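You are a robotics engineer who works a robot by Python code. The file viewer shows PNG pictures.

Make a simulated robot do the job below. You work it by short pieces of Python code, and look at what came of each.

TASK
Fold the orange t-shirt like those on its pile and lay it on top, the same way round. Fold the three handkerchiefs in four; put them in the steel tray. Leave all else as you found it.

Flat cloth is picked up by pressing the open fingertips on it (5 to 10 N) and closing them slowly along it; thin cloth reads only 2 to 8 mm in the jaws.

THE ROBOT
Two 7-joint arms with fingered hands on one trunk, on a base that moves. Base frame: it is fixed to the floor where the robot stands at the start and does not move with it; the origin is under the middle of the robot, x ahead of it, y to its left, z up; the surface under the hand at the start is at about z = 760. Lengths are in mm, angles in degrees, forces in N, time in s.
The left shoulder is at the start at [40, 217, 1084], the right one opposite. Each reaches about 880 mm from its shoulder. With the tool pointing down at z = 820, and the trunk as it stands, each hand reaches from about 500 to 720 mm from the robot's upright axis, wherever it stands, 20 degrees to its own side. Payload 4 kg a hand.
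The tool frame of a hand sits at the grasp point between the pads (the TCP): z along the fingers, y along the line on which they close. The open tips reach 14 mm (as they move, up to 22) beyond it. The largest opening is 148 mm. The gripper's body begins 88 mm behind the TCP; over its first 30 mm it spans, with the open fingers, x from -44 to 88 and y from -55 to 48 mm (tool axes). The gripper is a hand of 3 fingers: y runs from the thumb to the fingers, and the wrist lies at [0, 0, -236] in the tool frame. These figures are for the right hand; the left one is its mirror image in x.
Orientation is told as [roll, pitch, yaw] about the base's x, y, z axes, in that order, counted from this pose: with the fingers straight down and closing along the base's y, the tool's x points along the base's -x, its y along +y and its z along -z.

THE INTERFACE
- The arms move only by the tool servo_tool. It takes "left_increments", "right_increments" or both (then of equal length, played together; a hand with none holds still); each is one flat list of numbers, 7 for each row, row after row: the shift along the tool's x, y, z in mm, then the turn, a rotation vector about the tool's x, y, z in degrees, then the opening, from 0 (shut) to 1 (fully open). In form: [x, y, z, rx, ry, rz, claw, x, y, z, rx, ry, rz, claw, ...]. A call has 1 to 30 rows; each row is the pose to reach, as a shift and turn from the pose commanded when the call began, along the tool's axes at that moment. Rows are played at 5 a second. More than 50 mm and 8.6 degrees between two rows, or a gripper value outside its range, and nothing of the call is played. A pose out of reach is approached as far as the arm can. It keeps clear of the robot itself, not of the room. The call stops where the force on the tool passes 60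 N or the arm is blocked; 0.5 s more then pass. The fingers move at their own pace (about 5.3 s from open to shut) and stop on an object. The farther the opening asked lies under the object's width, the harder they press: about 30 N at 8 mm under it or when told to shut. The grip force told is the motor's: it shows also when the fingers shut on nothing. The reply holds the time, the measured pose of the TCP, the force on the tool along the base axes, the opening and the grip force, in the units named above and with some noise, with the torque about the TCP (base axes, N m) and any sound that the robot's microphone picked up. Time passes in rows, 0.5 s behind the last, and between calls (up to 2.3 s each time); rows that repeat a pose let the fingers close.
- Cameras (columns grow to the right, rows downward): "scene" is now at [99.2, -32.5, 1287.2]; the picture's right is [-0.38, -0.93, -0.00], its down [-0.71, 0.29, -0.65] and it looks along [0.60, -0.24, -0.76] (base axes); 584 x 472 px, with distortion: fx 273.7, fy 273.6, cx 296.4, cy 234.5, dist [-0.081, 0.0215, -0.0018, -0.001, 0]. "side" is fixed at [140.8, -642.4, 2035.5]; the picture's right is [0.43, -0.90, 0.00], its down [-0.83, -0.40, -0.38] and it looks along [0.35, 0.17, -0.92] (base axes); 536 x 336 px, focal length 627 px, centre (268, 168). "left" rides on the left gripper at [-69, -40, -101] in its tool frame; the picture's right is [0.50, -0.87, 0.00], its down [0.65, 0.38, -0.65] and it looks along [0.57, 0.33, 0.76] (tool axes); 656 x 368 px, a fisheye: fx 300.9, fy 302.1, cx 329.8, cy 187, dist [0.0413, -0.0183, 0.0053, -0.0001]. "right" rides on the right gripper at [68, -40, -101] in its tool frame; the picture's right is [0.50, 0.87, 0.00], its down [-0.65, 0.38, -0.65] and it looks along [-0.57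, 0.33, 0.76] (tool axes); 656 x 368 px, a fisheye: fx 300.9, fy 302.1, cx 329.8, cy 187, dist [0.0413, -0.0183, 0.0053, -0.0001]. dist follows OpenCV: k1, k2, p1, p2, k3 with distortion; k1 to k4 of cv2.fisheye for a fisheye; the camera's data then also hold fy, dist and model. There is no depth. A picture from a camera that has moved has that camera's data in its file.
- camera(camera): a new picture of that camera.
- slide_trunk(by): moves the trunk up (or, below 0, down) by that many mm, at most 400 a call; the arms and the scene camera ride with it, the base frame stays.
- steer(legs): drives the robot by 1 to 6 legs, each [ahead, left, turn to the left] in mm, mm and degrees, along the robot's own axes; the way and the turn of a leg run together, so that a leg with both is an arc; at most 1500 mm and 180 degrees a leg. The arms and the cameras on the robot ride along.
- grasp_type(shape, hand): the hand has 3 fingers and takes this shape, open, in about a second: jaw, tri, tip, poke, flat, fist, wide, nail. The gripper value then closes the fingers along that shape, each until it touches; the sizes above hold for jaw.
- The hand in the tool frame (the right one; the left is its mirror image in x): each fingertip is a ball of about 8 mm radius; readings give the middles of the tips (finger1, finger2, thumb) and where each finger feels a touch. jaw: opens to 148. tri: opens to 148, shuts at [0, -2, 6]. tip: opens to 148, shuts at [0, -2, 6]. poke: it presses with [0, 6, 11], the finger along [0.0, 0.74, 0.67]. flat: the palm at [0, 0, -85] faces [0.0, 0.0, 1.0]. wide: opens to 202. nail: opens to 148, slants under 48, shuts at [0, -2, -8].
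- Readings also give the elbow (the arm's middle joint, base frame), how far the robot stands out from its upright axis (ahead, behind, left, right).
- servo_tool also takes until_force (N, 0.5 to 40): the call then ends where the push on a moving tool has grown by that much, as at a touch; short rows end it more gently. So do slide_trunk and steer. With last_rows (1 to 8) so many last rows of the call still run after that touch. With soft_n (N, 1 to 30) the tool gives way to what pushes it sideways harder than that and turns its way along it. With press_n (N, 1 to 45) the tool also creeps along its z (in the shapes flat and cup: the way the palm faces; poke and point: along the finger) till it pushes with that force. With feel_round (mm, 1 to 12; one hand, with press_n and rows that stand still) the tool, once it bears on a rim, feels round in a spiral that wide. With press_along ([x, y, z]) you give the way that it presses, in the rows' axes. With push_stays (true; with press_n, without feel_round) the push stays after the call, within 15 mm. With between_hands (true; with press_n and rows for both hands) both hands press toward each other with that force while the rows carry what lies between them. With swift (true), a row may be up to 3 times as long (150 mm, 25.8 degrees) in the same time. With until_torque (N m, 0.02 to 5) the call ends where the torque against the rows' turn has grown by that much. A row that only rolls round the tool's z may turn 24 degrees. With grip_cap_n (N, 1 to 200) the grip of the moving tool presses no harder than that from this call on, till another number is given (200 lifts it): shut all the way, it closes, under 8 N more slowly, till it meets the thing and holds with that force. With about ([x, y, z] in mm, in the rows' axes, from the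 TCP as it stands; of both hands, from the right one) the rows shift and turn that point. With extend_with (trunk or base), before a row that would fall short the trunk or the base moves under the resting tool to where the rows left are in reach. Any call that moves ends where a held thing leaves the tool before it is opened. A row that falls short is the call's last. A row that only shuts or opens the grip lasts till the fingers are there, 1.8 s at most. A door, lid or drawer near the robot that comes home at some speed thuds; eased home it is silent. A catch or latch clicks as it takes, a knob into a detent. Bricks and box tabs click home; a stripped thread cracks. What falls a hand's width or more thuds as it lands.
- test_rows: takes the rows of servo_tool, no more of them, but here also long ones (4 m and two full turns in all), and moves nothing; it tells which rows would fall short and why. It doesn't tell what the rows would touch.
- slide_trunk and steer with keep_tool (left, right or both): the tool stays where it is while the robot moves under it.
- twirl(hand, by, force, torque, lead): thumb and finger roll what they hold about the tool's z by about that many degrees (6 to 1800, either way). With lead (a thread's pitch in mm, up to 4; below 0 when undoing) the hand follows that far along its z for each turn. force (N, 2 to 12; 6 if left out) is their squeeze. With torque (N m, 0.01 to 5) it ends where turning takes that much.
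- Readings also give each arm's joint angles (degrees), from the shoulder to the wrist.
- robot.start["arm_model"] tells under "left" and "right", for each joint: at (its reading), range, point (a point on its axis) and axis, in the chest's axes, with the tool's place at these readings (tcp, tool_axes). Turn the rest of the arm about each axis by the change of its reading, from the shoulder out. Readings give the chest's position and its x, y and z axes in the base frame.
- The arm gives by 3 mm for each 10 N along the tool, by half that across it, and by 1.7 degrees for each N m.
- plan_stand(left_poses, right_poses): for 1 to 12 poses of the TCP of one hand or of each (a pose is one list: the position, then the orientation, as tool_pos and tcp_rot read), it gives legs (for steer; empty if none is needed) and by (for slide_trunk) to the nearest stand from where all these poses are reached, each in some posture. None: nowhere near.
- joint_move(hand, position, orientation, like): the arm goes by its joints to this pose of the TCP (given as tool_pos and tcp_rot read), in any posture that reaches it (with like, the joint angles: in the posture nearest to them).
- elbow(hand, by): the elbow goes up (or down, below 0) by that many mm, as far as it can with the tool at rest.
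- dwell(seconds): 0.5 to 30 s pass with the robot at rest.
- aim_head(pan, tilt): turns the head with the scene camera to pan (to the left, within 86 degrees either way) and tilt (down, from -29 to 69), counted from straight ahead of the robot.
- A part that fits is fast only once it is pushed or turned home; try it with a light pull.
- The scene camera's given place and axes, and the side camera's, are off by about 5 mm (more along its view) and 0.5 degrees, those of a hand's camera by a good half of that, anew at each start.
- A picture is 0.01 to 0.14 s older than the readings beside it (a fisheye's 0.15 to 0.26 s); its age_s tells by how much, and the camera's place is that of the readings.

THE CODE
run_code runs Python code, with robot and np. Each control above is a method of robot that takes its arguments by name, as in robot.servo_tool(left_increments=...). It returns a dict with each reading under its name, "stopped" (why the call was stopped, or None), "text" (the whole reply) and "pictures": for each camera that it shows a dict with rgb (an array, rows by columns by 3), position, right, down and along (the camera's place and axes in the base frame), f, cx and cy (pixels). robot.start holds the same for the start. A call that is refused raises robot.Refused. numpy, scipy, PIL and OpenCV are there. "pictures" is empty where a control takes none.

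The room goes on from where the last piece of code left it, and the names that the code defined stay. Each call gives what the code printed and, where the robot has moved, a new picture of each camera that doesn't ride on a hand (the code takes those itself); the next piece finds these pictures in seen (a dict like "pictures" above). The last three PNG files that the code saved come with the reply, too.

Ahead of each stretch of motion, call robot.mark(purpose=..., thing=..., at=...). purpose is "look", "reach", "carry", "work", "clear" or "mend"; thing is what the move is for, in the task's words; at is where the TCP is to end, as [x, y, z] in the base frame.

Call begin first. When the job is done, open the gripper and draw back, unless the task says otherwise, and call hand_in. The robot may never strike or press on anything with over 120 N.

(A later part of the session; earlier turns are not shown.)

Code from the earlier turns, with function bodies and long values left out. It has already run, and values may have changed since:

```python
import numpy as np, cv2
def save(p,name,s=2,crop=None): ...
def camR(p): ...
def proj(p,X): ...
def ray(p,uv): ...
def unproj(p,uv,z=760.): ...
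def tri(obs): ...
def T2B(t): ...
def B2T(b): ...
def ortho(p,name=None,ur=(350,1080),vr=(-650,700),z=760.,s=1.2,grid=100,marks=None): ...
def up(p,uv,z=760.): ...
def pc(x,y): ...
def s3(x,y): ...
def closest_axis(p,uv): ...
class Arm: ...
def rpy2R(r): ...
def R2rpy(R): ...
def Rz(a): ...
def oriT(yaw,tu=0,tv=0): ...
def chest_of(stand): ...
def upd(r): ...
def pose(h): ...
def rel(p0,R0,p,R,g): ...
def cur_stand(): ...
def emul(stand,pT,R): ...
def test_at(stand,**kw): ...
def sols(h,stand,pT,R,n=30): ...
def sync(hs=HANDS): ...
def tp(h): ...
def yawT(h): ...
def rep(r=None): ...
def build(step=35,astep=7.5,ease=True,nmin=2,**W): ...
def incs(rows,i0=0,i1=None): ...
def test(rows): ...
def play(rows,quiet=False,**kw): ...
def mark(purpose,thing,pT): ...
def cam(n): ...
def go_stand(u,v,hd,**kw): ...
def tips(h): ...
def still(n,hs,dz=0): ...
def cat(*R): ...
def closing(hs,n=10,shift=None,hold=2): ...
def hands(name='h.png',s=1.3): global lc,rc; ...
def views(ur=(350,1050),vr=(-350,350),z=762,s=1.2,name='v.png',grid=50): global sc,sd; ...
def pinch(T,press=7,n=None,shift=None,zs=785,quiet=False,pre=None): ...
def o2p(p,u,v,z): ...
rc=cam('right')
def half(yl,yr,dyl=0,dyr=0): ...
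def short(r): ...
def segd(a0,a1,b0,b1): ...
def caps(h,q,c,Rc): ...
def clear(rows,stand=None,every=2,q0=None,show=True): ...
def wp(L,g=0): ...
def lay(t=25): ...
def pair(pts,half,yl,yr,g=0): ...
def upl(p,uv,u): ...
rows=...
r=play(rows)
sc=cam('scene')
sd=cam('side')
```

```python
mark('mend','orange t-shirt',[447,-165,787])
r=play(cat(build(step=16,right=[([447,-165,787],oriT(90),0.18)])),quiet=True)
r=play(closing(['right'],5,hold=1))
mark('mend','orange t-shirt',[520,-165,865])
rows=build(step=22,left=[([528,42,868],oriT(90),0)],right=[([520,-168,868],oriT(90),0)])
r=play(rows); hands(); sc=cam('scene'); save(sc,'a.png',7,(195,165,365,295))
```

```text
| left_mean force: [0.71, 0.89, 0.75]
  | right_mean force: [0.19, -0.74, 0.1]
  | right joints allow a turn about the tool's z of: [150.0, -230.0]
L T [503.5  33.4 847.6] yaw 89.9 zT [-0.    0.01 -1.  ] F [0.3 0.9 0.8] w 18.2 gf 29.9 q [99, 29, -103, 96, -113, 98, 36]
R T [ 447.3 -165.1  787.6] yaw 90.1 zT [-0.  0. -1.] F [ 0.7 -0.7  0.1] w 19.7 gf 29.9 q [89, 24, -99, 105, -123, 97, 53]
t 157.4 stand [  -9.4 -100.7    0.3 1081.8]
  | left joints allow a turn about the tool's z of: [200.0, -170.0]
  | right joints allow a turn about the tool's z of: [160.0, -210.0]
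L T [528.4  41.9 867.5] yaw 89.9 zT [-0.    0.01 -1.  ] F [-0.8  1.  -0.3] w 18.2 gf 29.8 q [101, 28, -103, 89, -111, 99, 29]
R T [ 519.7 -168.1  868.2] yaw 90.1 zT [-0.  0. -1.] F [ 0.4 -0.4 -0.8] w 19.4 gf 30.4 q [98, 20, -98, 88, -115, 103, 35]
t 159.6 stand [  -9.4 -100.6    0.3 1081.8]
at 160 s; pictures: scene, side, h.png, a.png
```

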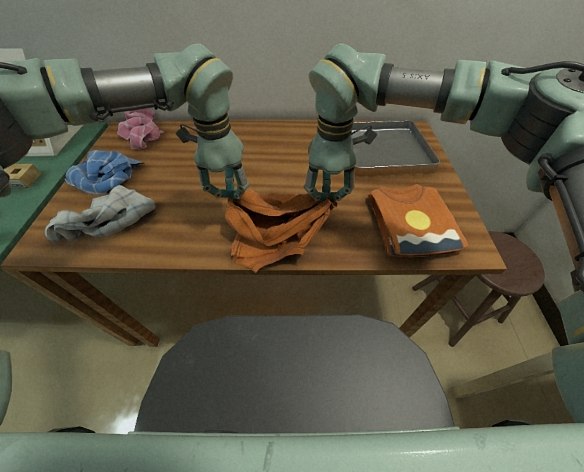

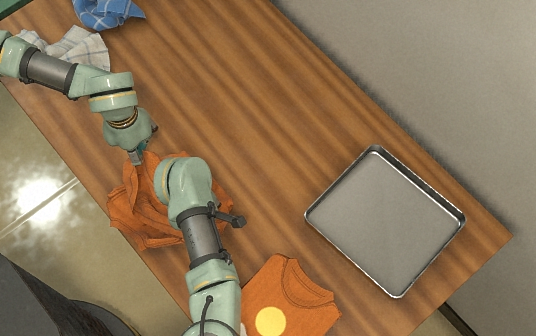

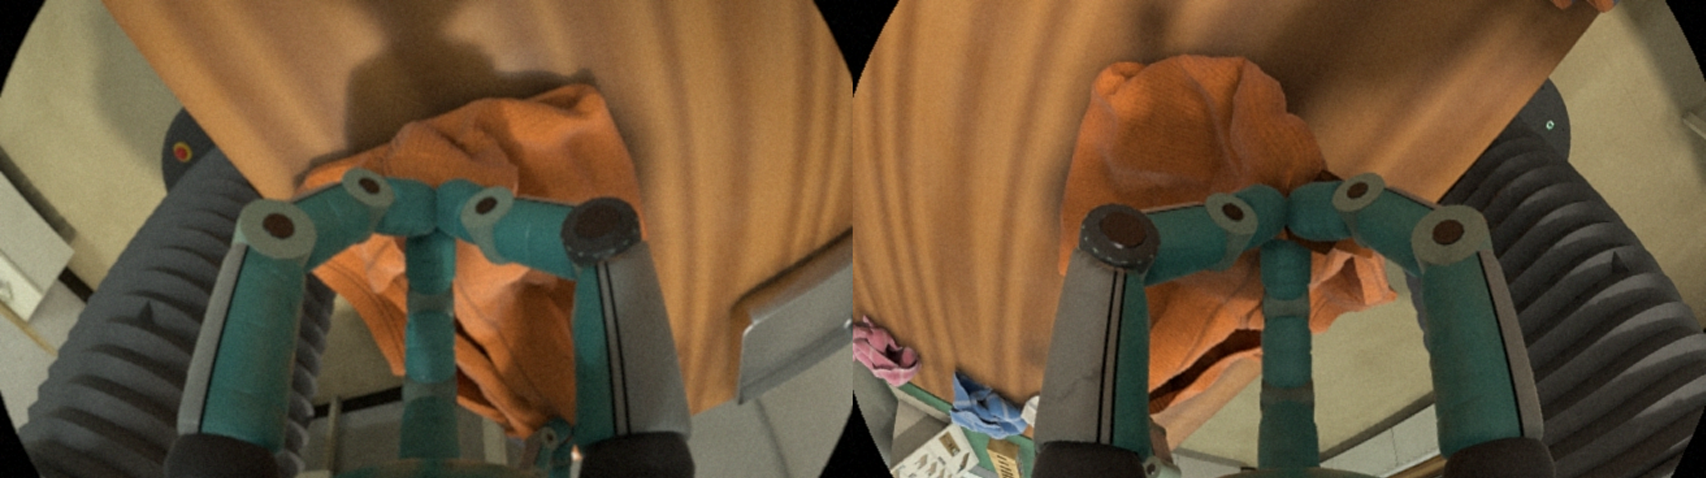

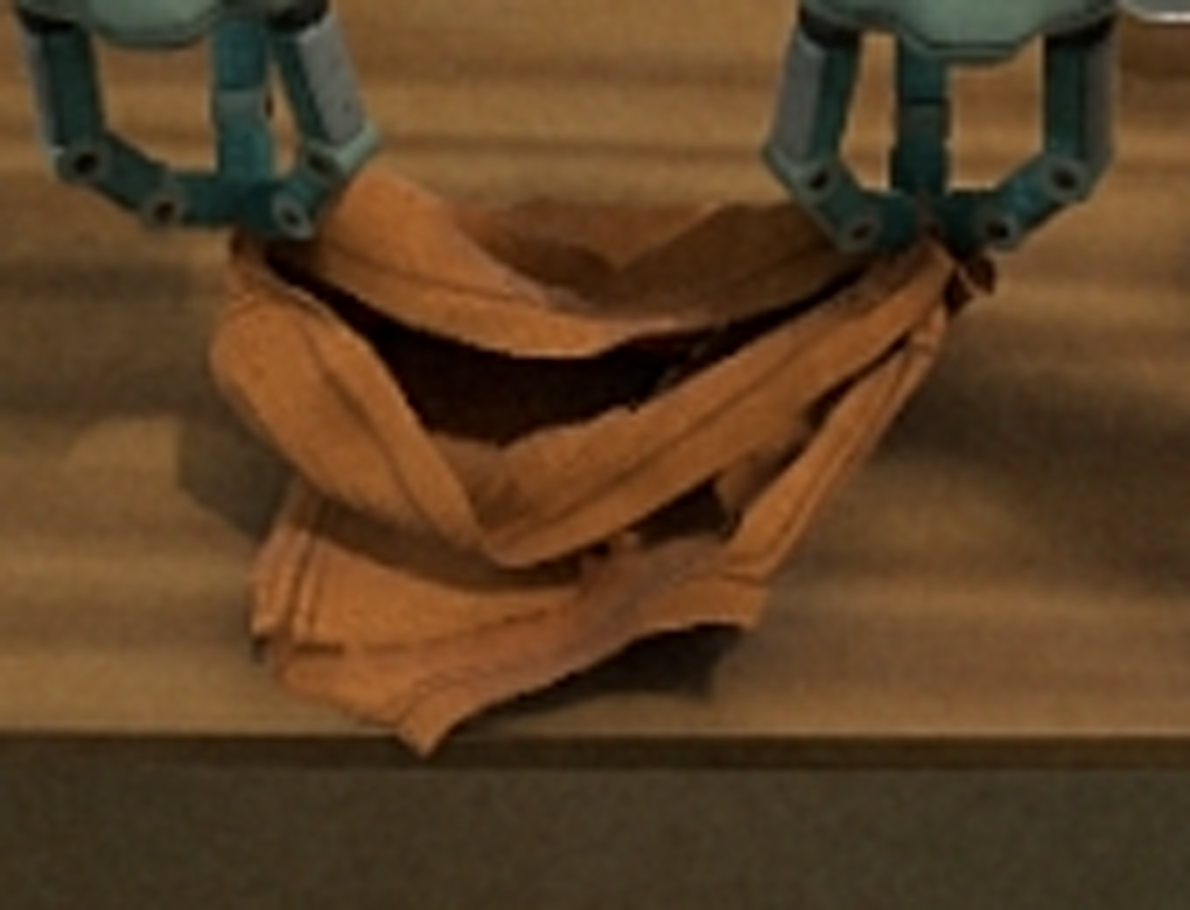

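```python
mark('mend','orange t-shirt',[440,-166,790])
rows=build(step=20,left=[([503,34,848],oriT(90),0),([503,34,848],oriT(90),0),([530,34,875],oriT(90),0)],
           right=[([438,-168,790],oriT(90),0),([438,-168,793],oriT(90),0.2),([460,-190,850],oriT(90),0.2)])
r=play(rows,quiet=True)
mark('mend','orange t-shirt',[600,25,930])
r=play(build(step=22,left=[([600,25,930],oriT(90),0)]))
hands(); sc=cam('scene'); save(sc,'a.png',7,(195,135,365,295))
```

```text
| left joints allow a turn about the tool's z of: [180.0, -170.0]
L T [600.5  24.5 929.2] yaw 89.9 zT [-0.    0.01 -1.  ] F [-1.   0.  -0.4] w 18.2 gf 29.9 q [106, 16, -105, 62, -106, 106, 10]
R T [ 459.8 -190.5  850.5] yaw 90.1 zT [-0.  0. -1.] F [ 0.4 -0.6 -0.8] w 28.3 gf 0.1 q [96, 27, -97, 105, -118, 101, 46]
t 166.2 stand [  -9.4 -100.6    0.3 1081.8]
at 168 s; pictures: scene, side, h.png, a.png
```

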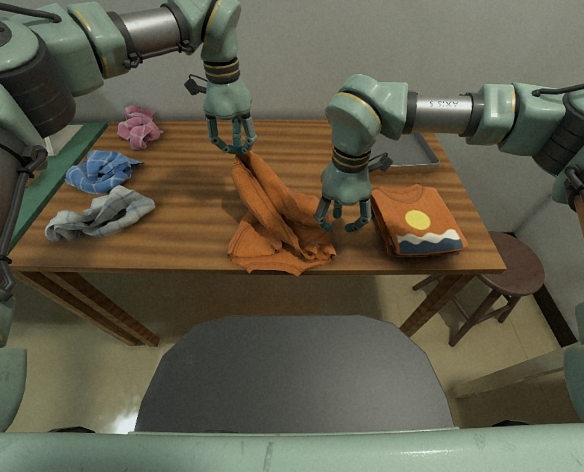

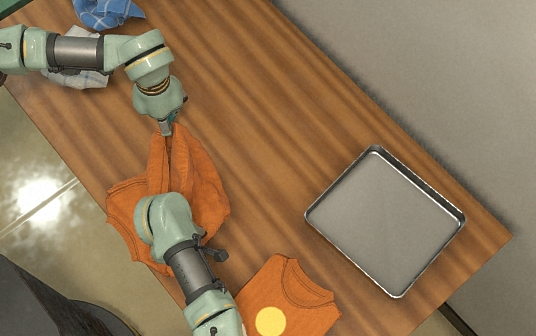

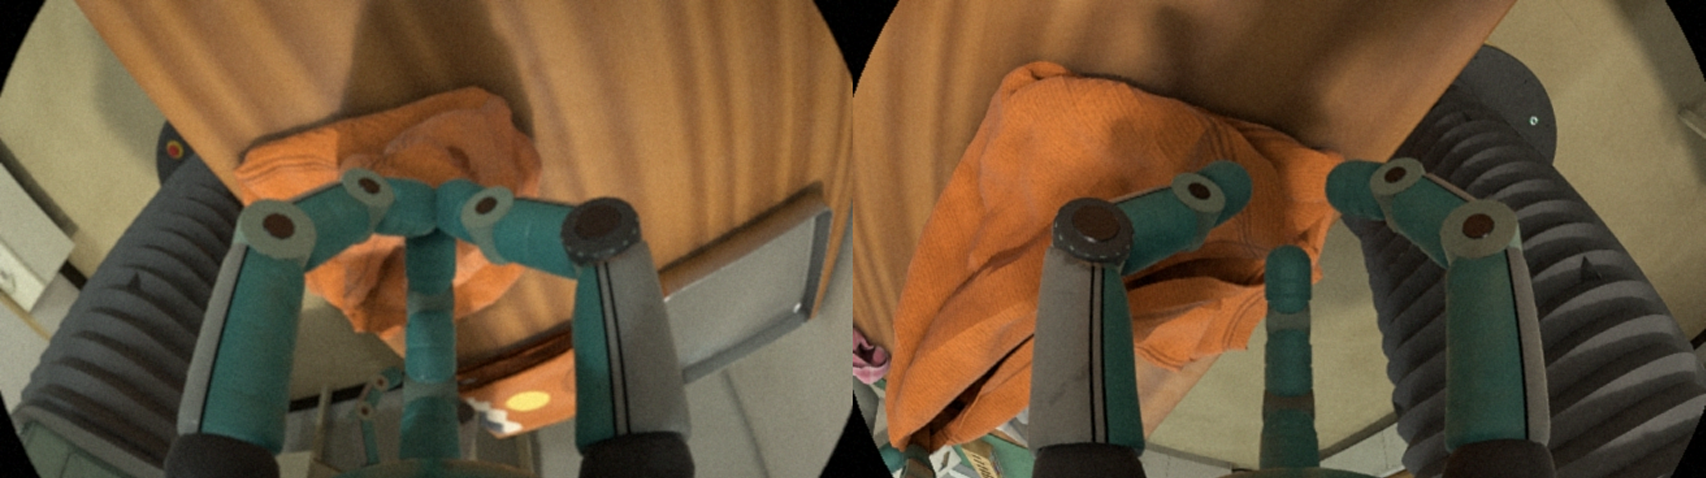

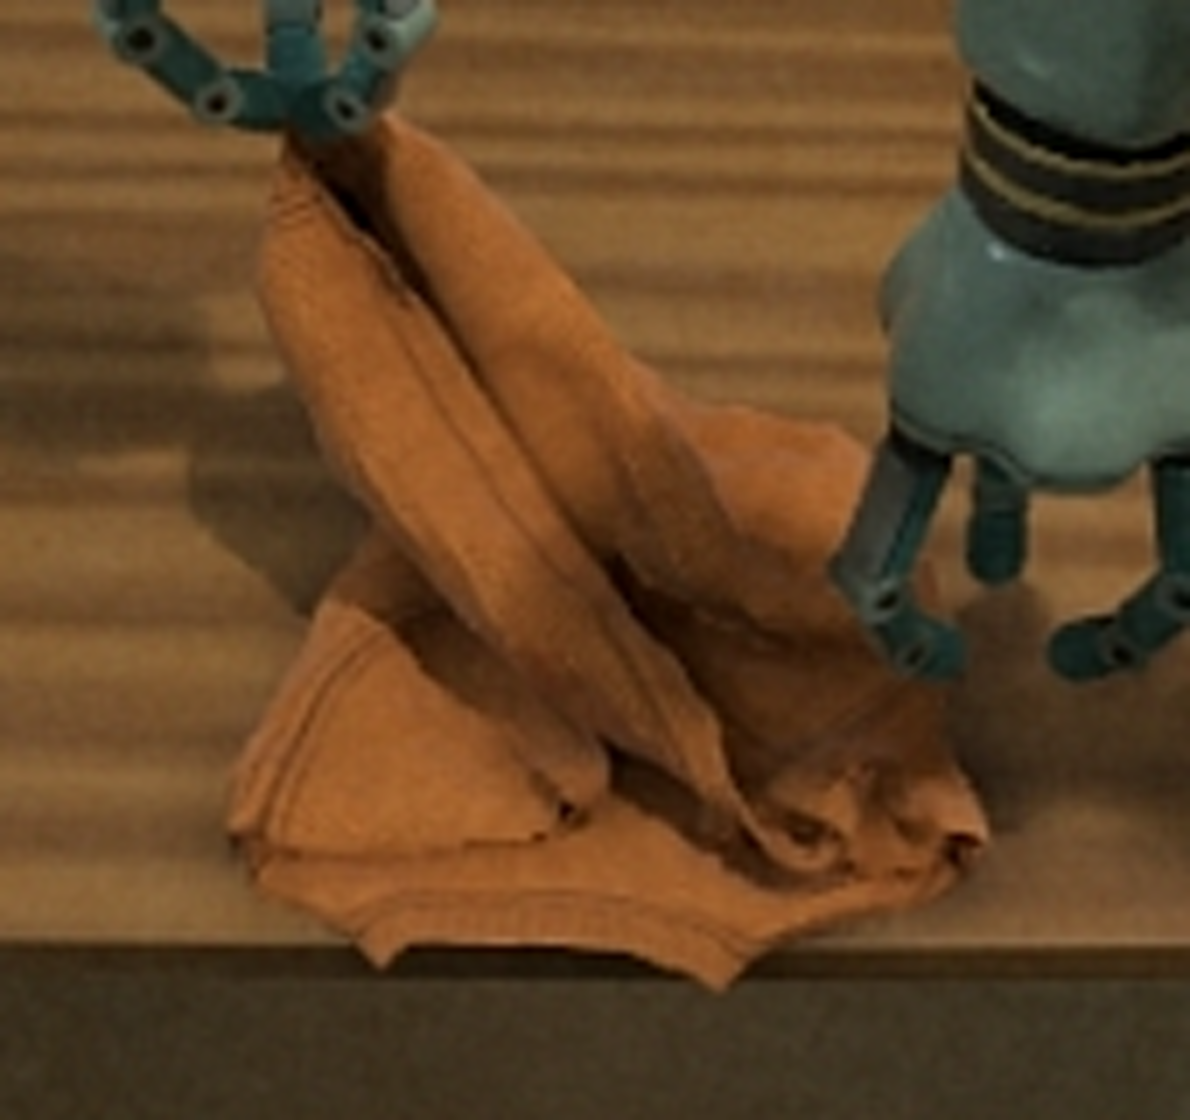

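```python
mark('mend','orange t-shirt',[778,38,795])
r=play(build(step=22,left=[([605,28,890],oriT(90),0)]),quiet=True)
go_stand(132,-70,0)
rows=build(step=22,left=[([780,40,797],oriT(90),0)],right=[([640,-200,860],oriT(90),0.18)])
if test(rows):
    r=play(rows); hands(); views(ur=(350,870),vr=(-290,170),s=1.7)
```

```text
L T [747.   54.5 889.9] yaw 89.6 zT [-0.    0.01 -1.  ] F [-0.2  1.  -0.3] w 18.1 gf 30.2 q [102, 17, -105, 63, -107, 102, 11]
R T [ 600.3 -162.   850.7] yaw 89.8 zT [ 0.  0. -1.] F [ 0.1 -0.6 -0.5] w 28.3 gf 0.0 q [96, 27, -97, 105, -118, 101, 46]
t 171.8 stand [ 126.9  -70.5    0.1 1081.8]
test 7 rows: every row is in reach
  | left joints allow a turn about the tool's z of: [170.0, -170.0]
  | right joints allow a turn about the tool's z of: [160.0, -210.0]
L T [780.8  39.5 796.6] yaw 90.0 zT [-0. -0. -1.] F [-0.4  0.2  0. ] w 18.1 gf 29.7 q [91, 9, -106, 45, -107, 96, 6]
R T [ 640.3 -200.5  859.9] yaw 89.8 zT [ 0.  0. -1.] F [ 0.3 -0.4 -0.4] w 26.5 gf 0.0 q [98, 30, -99, 98, -116, 101, 36]
t 173.8 stand [ 126.8  -70.5    0.1 1081.8]
at 174 s; pictures: scene, side, h.png, v.png
```

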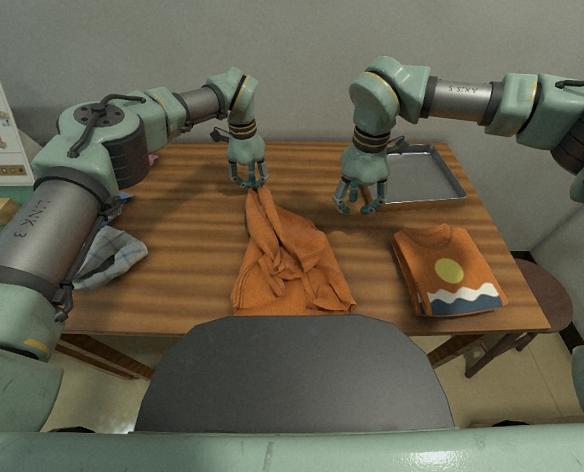

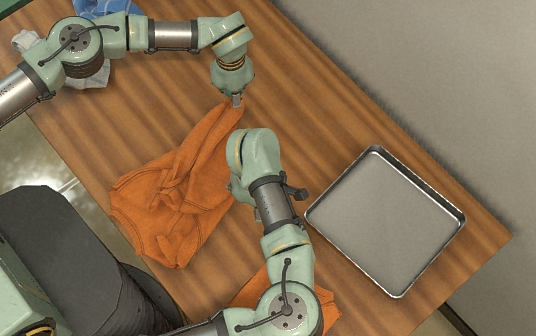

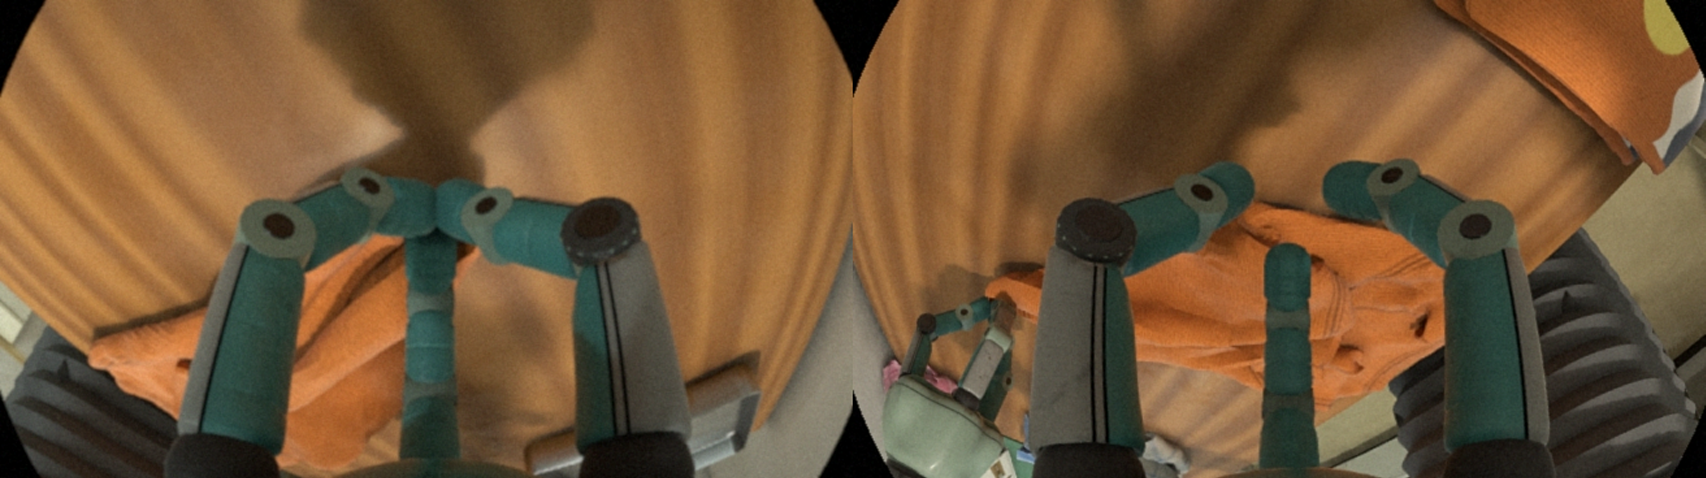

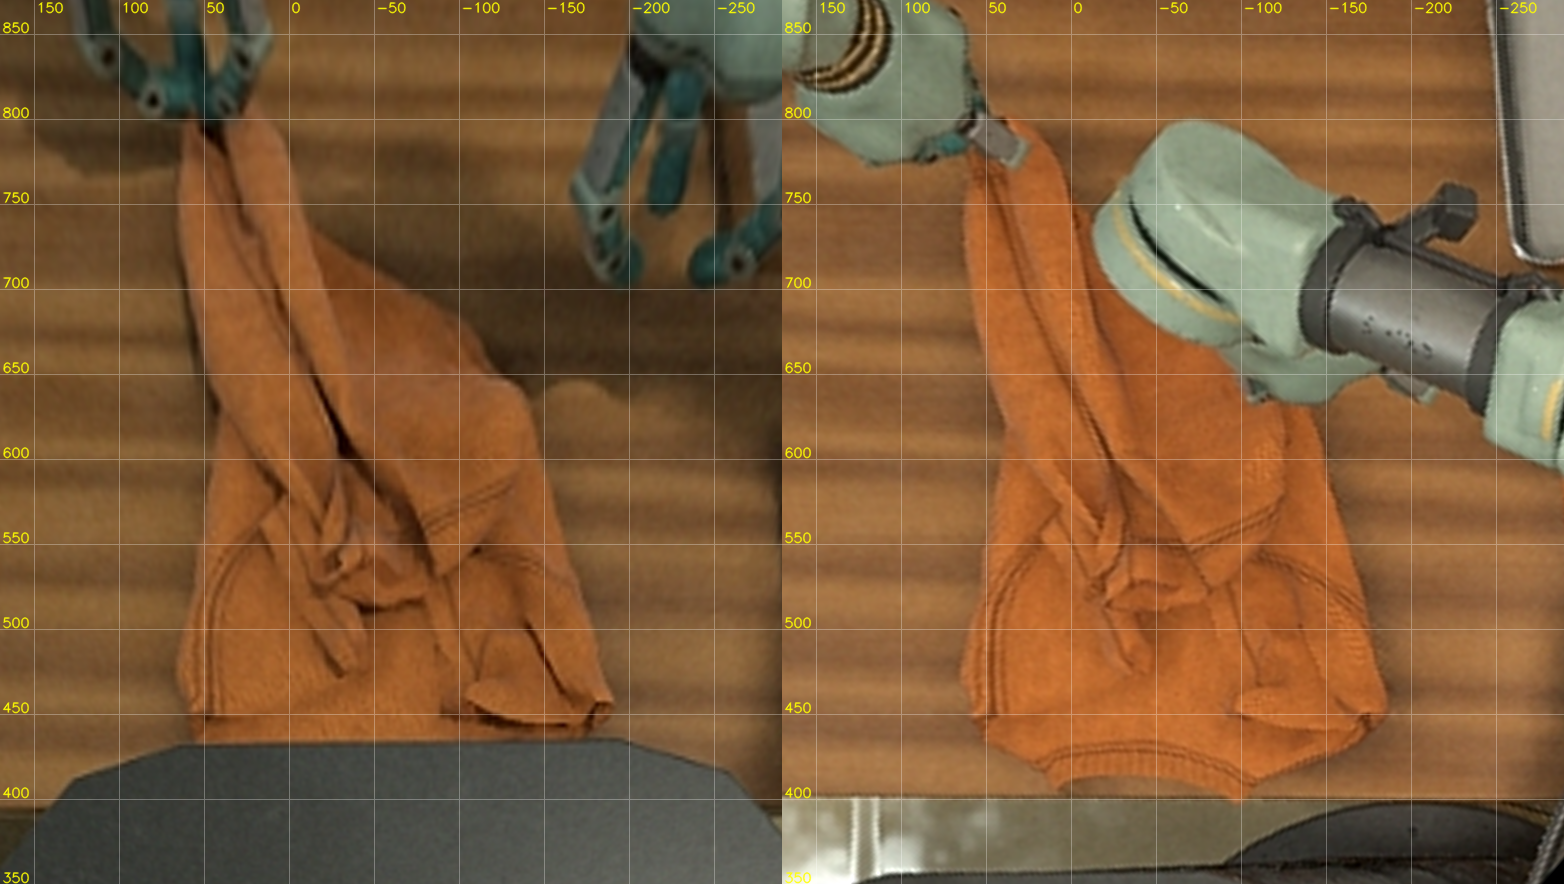

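```python
mark('mend','orange t-shirt',[552,-91,786])
rows=build(step=26,right=[([552,-92,818],oriT(33),0.15)])
if test(rows):
    r=play(rows); rc=cam('right')
    ortho(rc,'a.png',ur=(480,630),vr=(-170,-10),z=780,s=5,grid=25,marks=tips('right')); save(rc,'b.png',2)
```

```text
test 10 rows: every row is in reach
  | right joints allow a turn about the tool's z of: [80.0, -290.0]
L T [781.1  40.  796.3] yaw 90.0 zT [-0. -0. -1.] F [-0.5  0.4  0. ] w 18.1 gf 30.0 q [91, 9, -106, 45, -107, 96, 6]
R T [552.4 -92.2 818. ] yaw 33.1 zT [ 0. -0. -1.] F [ 0.6 -0.4 -0.6] w 22.3 gf 0.0 q [86, 18, -90, 110, -129, 110, 113]
t 176.8 stand [ 126.8  -70.5    0.1 1081.8]
at 177 s; pictures: scene, side, a.png, b.png
```

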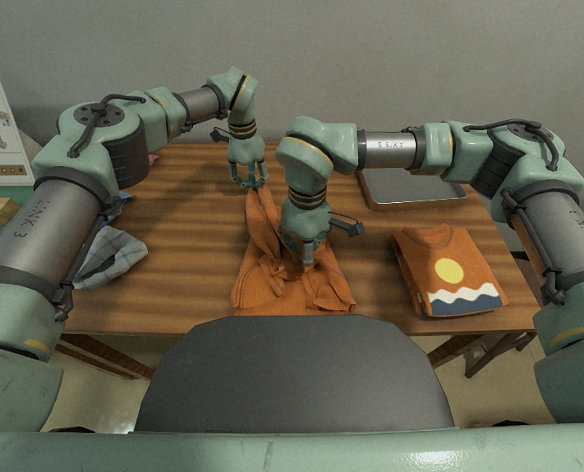

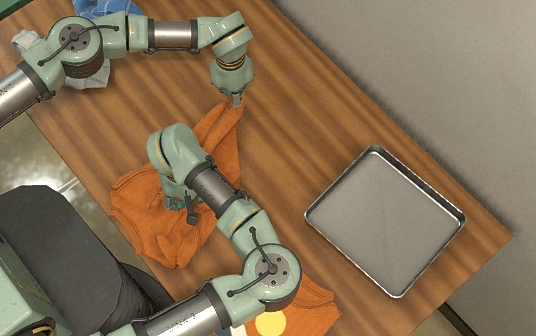

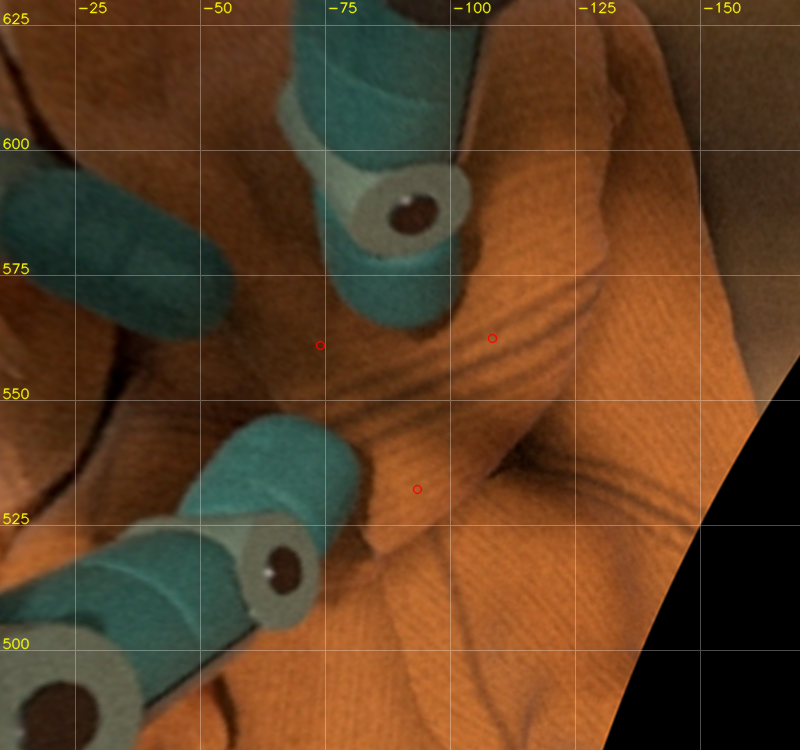

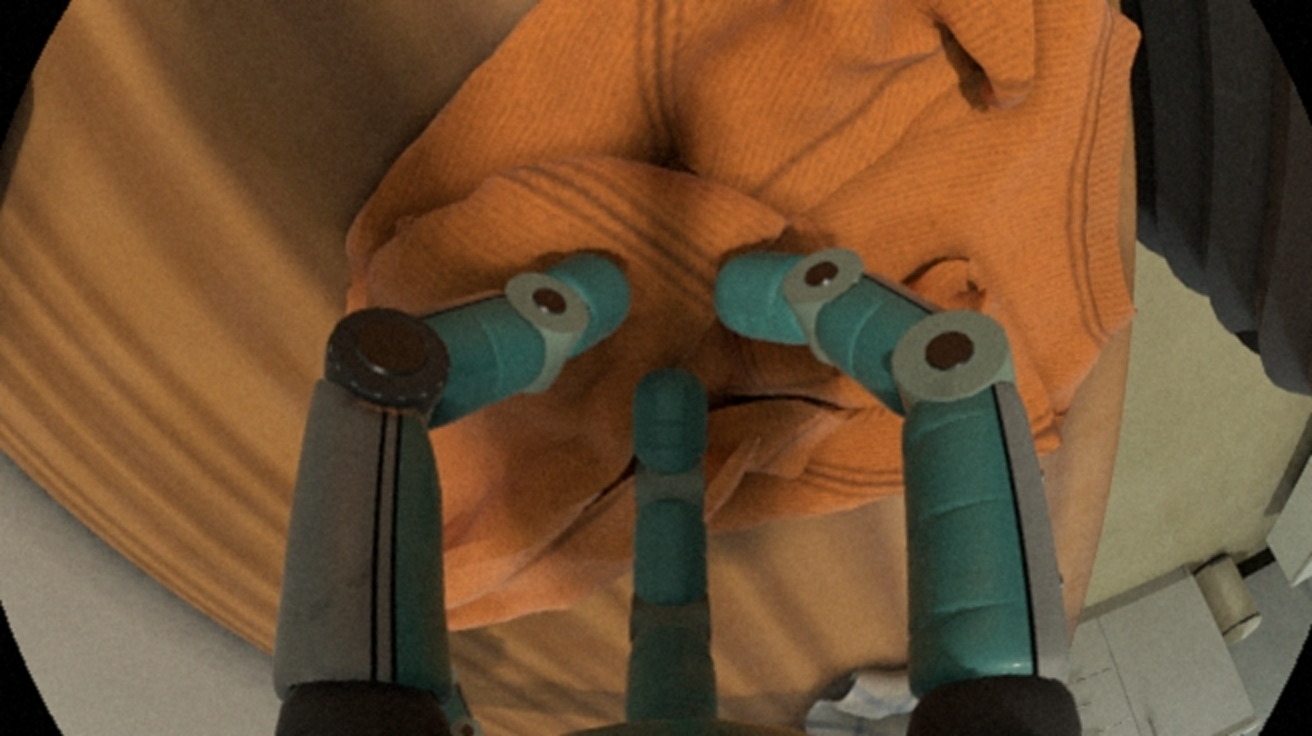

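```python
mark('mend','orange t-shirt',[546,-50,784])
r=play(build(step=16,right=[([546,-50,808],oriT(50),0.15),([546,-50,784],oriT(55),0.15)]),quiet=True)
r=play(closing(['right'],4,hold=1)); r1=cam('right')
mark('mend','orange t-shirt',[610,-110,880])
rows=build(step=22,right=[([560,-62,825],oriT(58),0),([615,-112,885],oriT(68),0)])
r=play(rows); rc=cam('right'); sc=cam('scene'); save(sc,'a.png',6,(205,150,385,325)); save(np.hstack([r1['rgb'],rc['rgb']]),'h.png',1.3)
```

```text
| left_mean force: [-0.36, 0.52, 0.0]
  | right_mean force: [0.01, -0.55, -0.45]
  | right joints allow a turn about the tool's z of: [100.0, -280.0]
L T [781.1  40.2 796.2] yaw 90.0 zT [-0. -0. -1.] F [-0.4  0.1  0.2] w 18.1 gf 29.9 q [91, 9, -106, 45, -107, 96, 6]
R T [546.1 -49.8 784. ] yaw 54.7 zT [-0. -0. -1.] F [ 0.3 -0.3 -0.6] w 16.6 gf 30.8 q [85, 11, -95, 105, -129, 104, 97]
t 180.9 stand [ 126.9  -70.5    0.1 1081.8]
  | right joints allow a turn about the tool's z of: [130.0, -240.0]
L T [781.1  40.  796.3] yaw 90.0 zT [-0. -0. -1.] F [-0.4  0.5  0.1] w 18.1 gf 30.0 q [91, 9, -106, 45, -107, 96, 6]
R T [ 615.6 -112.1  885. ] yaw 68.1 zT [ 0.  0. -1.] F [ 0.3 -0.4 -0.7] w 16.6 gf 30.1 q [98, 19, -94, 97, -117, 106, 66]
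t 183.5 stand [ 126.8  -70.5    0.1 1081.8]
at 184 s; pictures: scene, side, a.png, h.png
```

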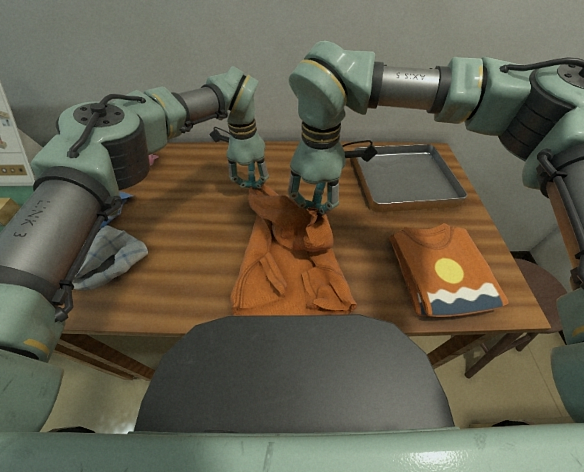

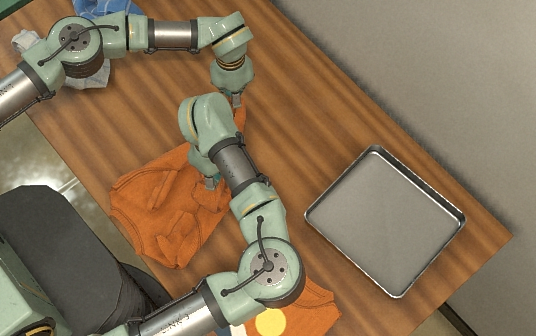

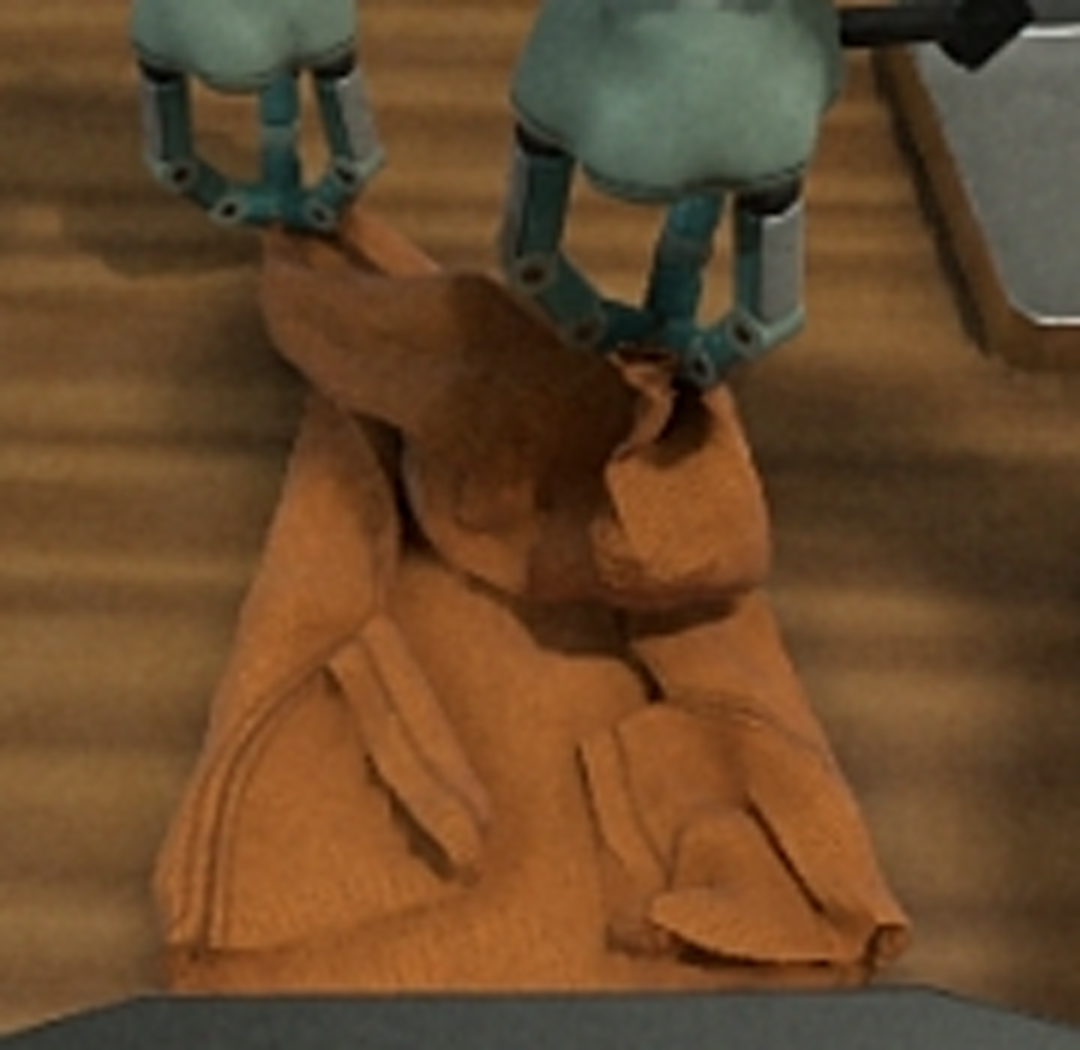

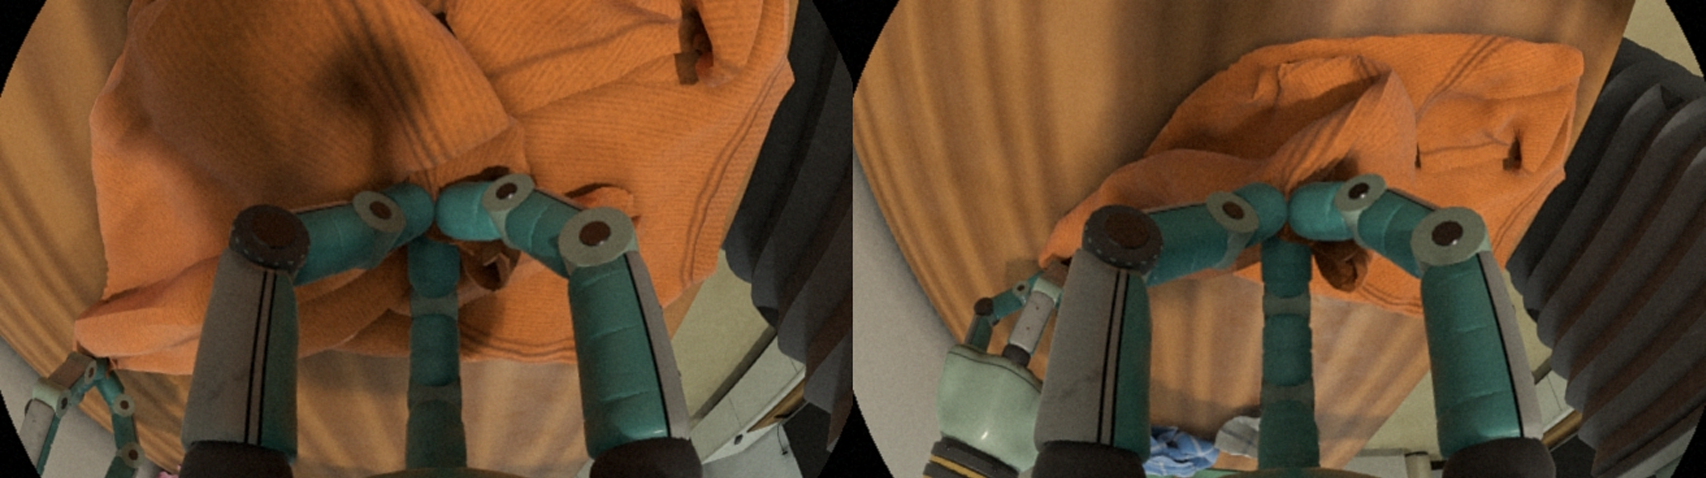

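```python
mark('mend','orange t-shirt',[803,-198,815])
rows=build(step=22,left=[([790,55,820],oriT(90,6),0),([808,82,808],oriT(90,14),0)],right=[([725,-160,885],oriT(80,6),0),([806,-198,815],oriT(90,14),0)])
if test(rows):
    r=play(rows); hands(); views(ur=(380,900),vr=(-290,170),s=1.7)
```

```text
test 13 rows: every row is in reach
  | left joints allow a turn about the tool's z of: [190.0, -170.0]
  | right joints allow a turn about the tool's z of: [170.0, -190.0]
L T [808.   82.4 807.6] yaw 90.2 zT [ 0.24  0.   -0.97] F [-0.3 -3.   1.4] w 18.1 gf 29.8 q [92, 20, -104, 63, -116, 82, 22]
R T [ 806.3 -197.5  814.8] yaw 89.9 zT [ 0.24 -0.   -0.97] F [ 0.2  0.6 -0.9] w 16.6 gf 30.0 q [91, 18, -100, 63, -120, 85, 22]
t 186.6 stand [ 126.8  -70.5    0.1 1081.8]
at 189 s; pictures: scene, side, h.png, v.png
```

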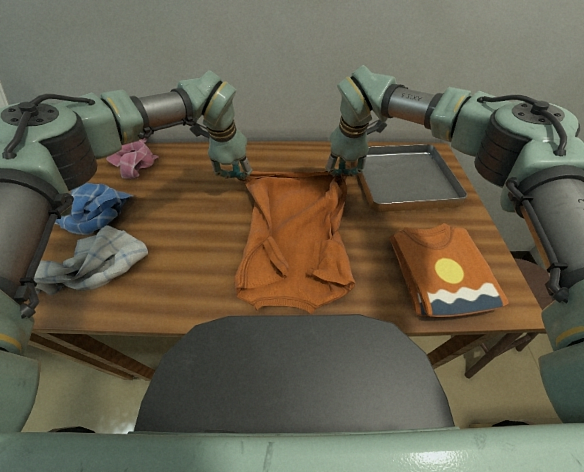

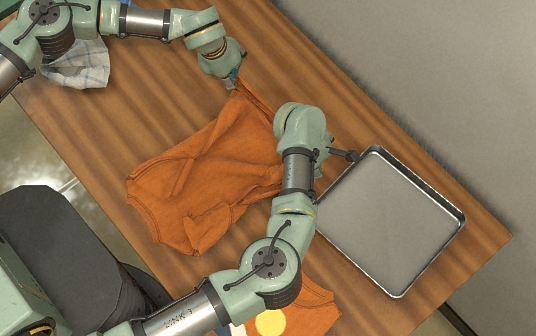

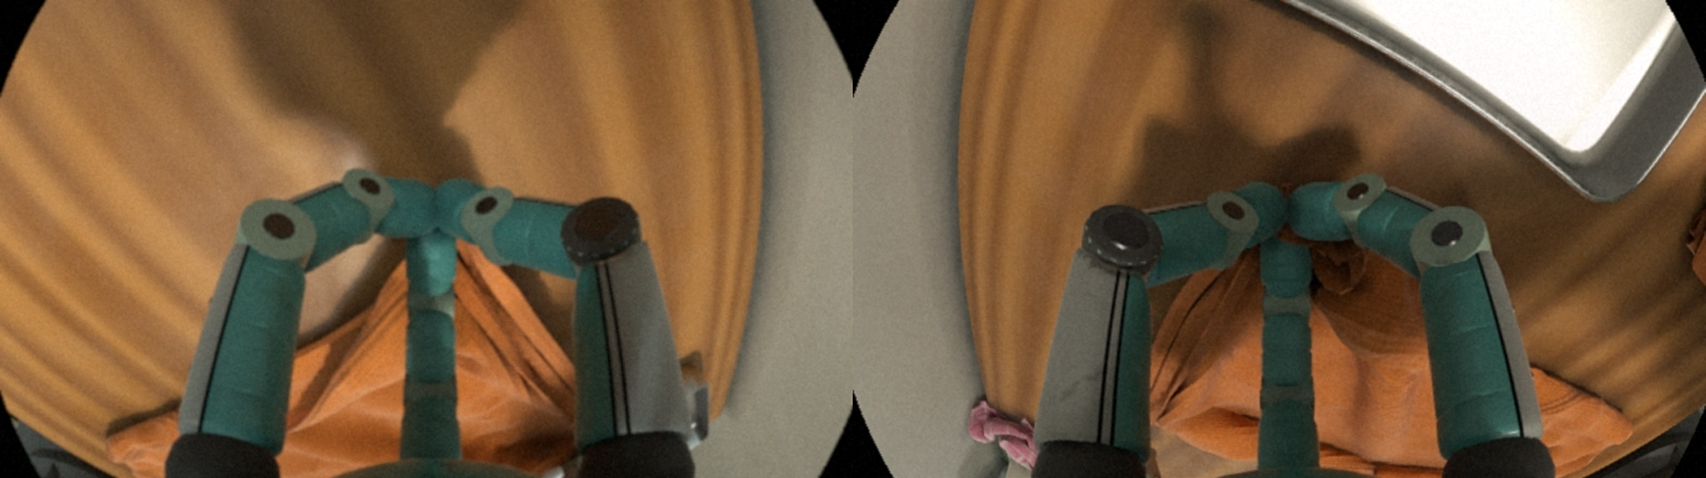

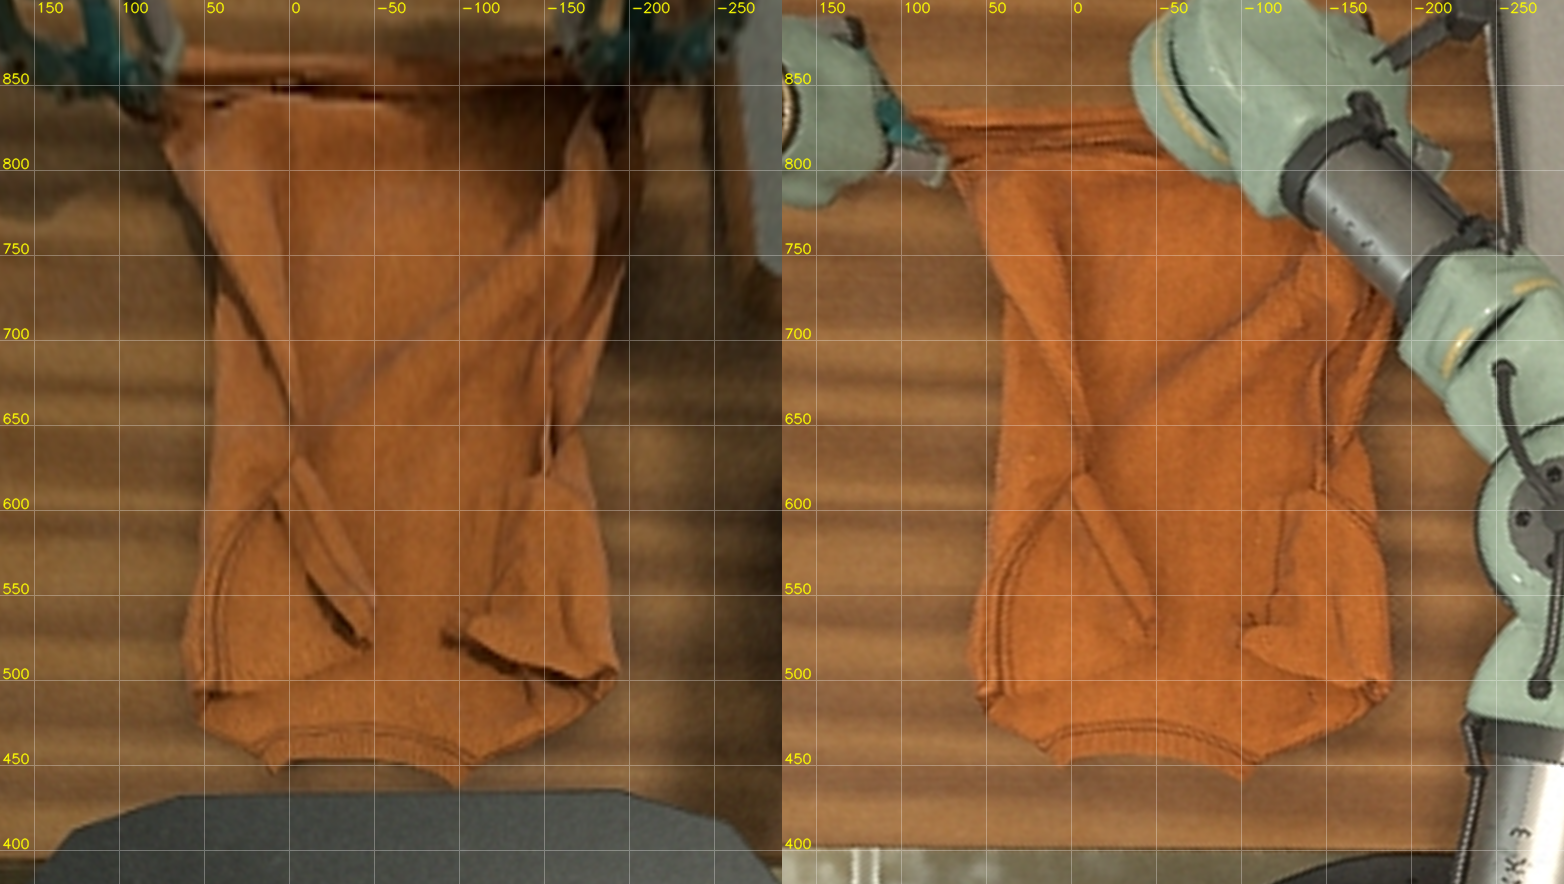

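```python
mark('clear','orange t-shirt',[740,110,860])
rows=build(step=22,left=[([806,80,790],oriT(90,14),0),([810,82,792],oriT(90,14),0.17),([800,90,830],oriT(90,10),0.18),([740,110,865],oriT(90,0),0.18)],
           right=[([806,-190,800],oriT(90,14),0),([810,-190,802],oriT(90,14),0.17),([800,-195,838],oriT(90,10),0.18),([740,-225,865],oriT(90,0),0.18)])
if test(rows):
    r=play(rows); hands(); views(ur=(400,920),vr=(-290,170),s=1.7)
```

```text
test 12 rows: every row is in reach
  | left joints allow a turn about the tool's z of: [180.0, -180.0]
  | right joints allow a turn about the tool's z of: [180.0, -180.0]
L T [740.3 110.5 864.3] yaw 90.1 zT [ 0.  0. -1.] F [0.2 0.3 0.2] w 27.2 gf 0.0 q [100, 25, -106, 69, -108, 98, 12]
R T [ 740.7 -224.7  864.6] yaw 89.8 zT [ 0. -0. -1.] F [ 0.7 -0.8 -0.3] w 27.4 gf 0.1 q [98, 22, -102, 68, -111, 101, 13]
t 192.2 stand [ 126.8  -70.5    0.1 1081.8]
at 192 s; pictures: scene, side, h.png, v.png
```

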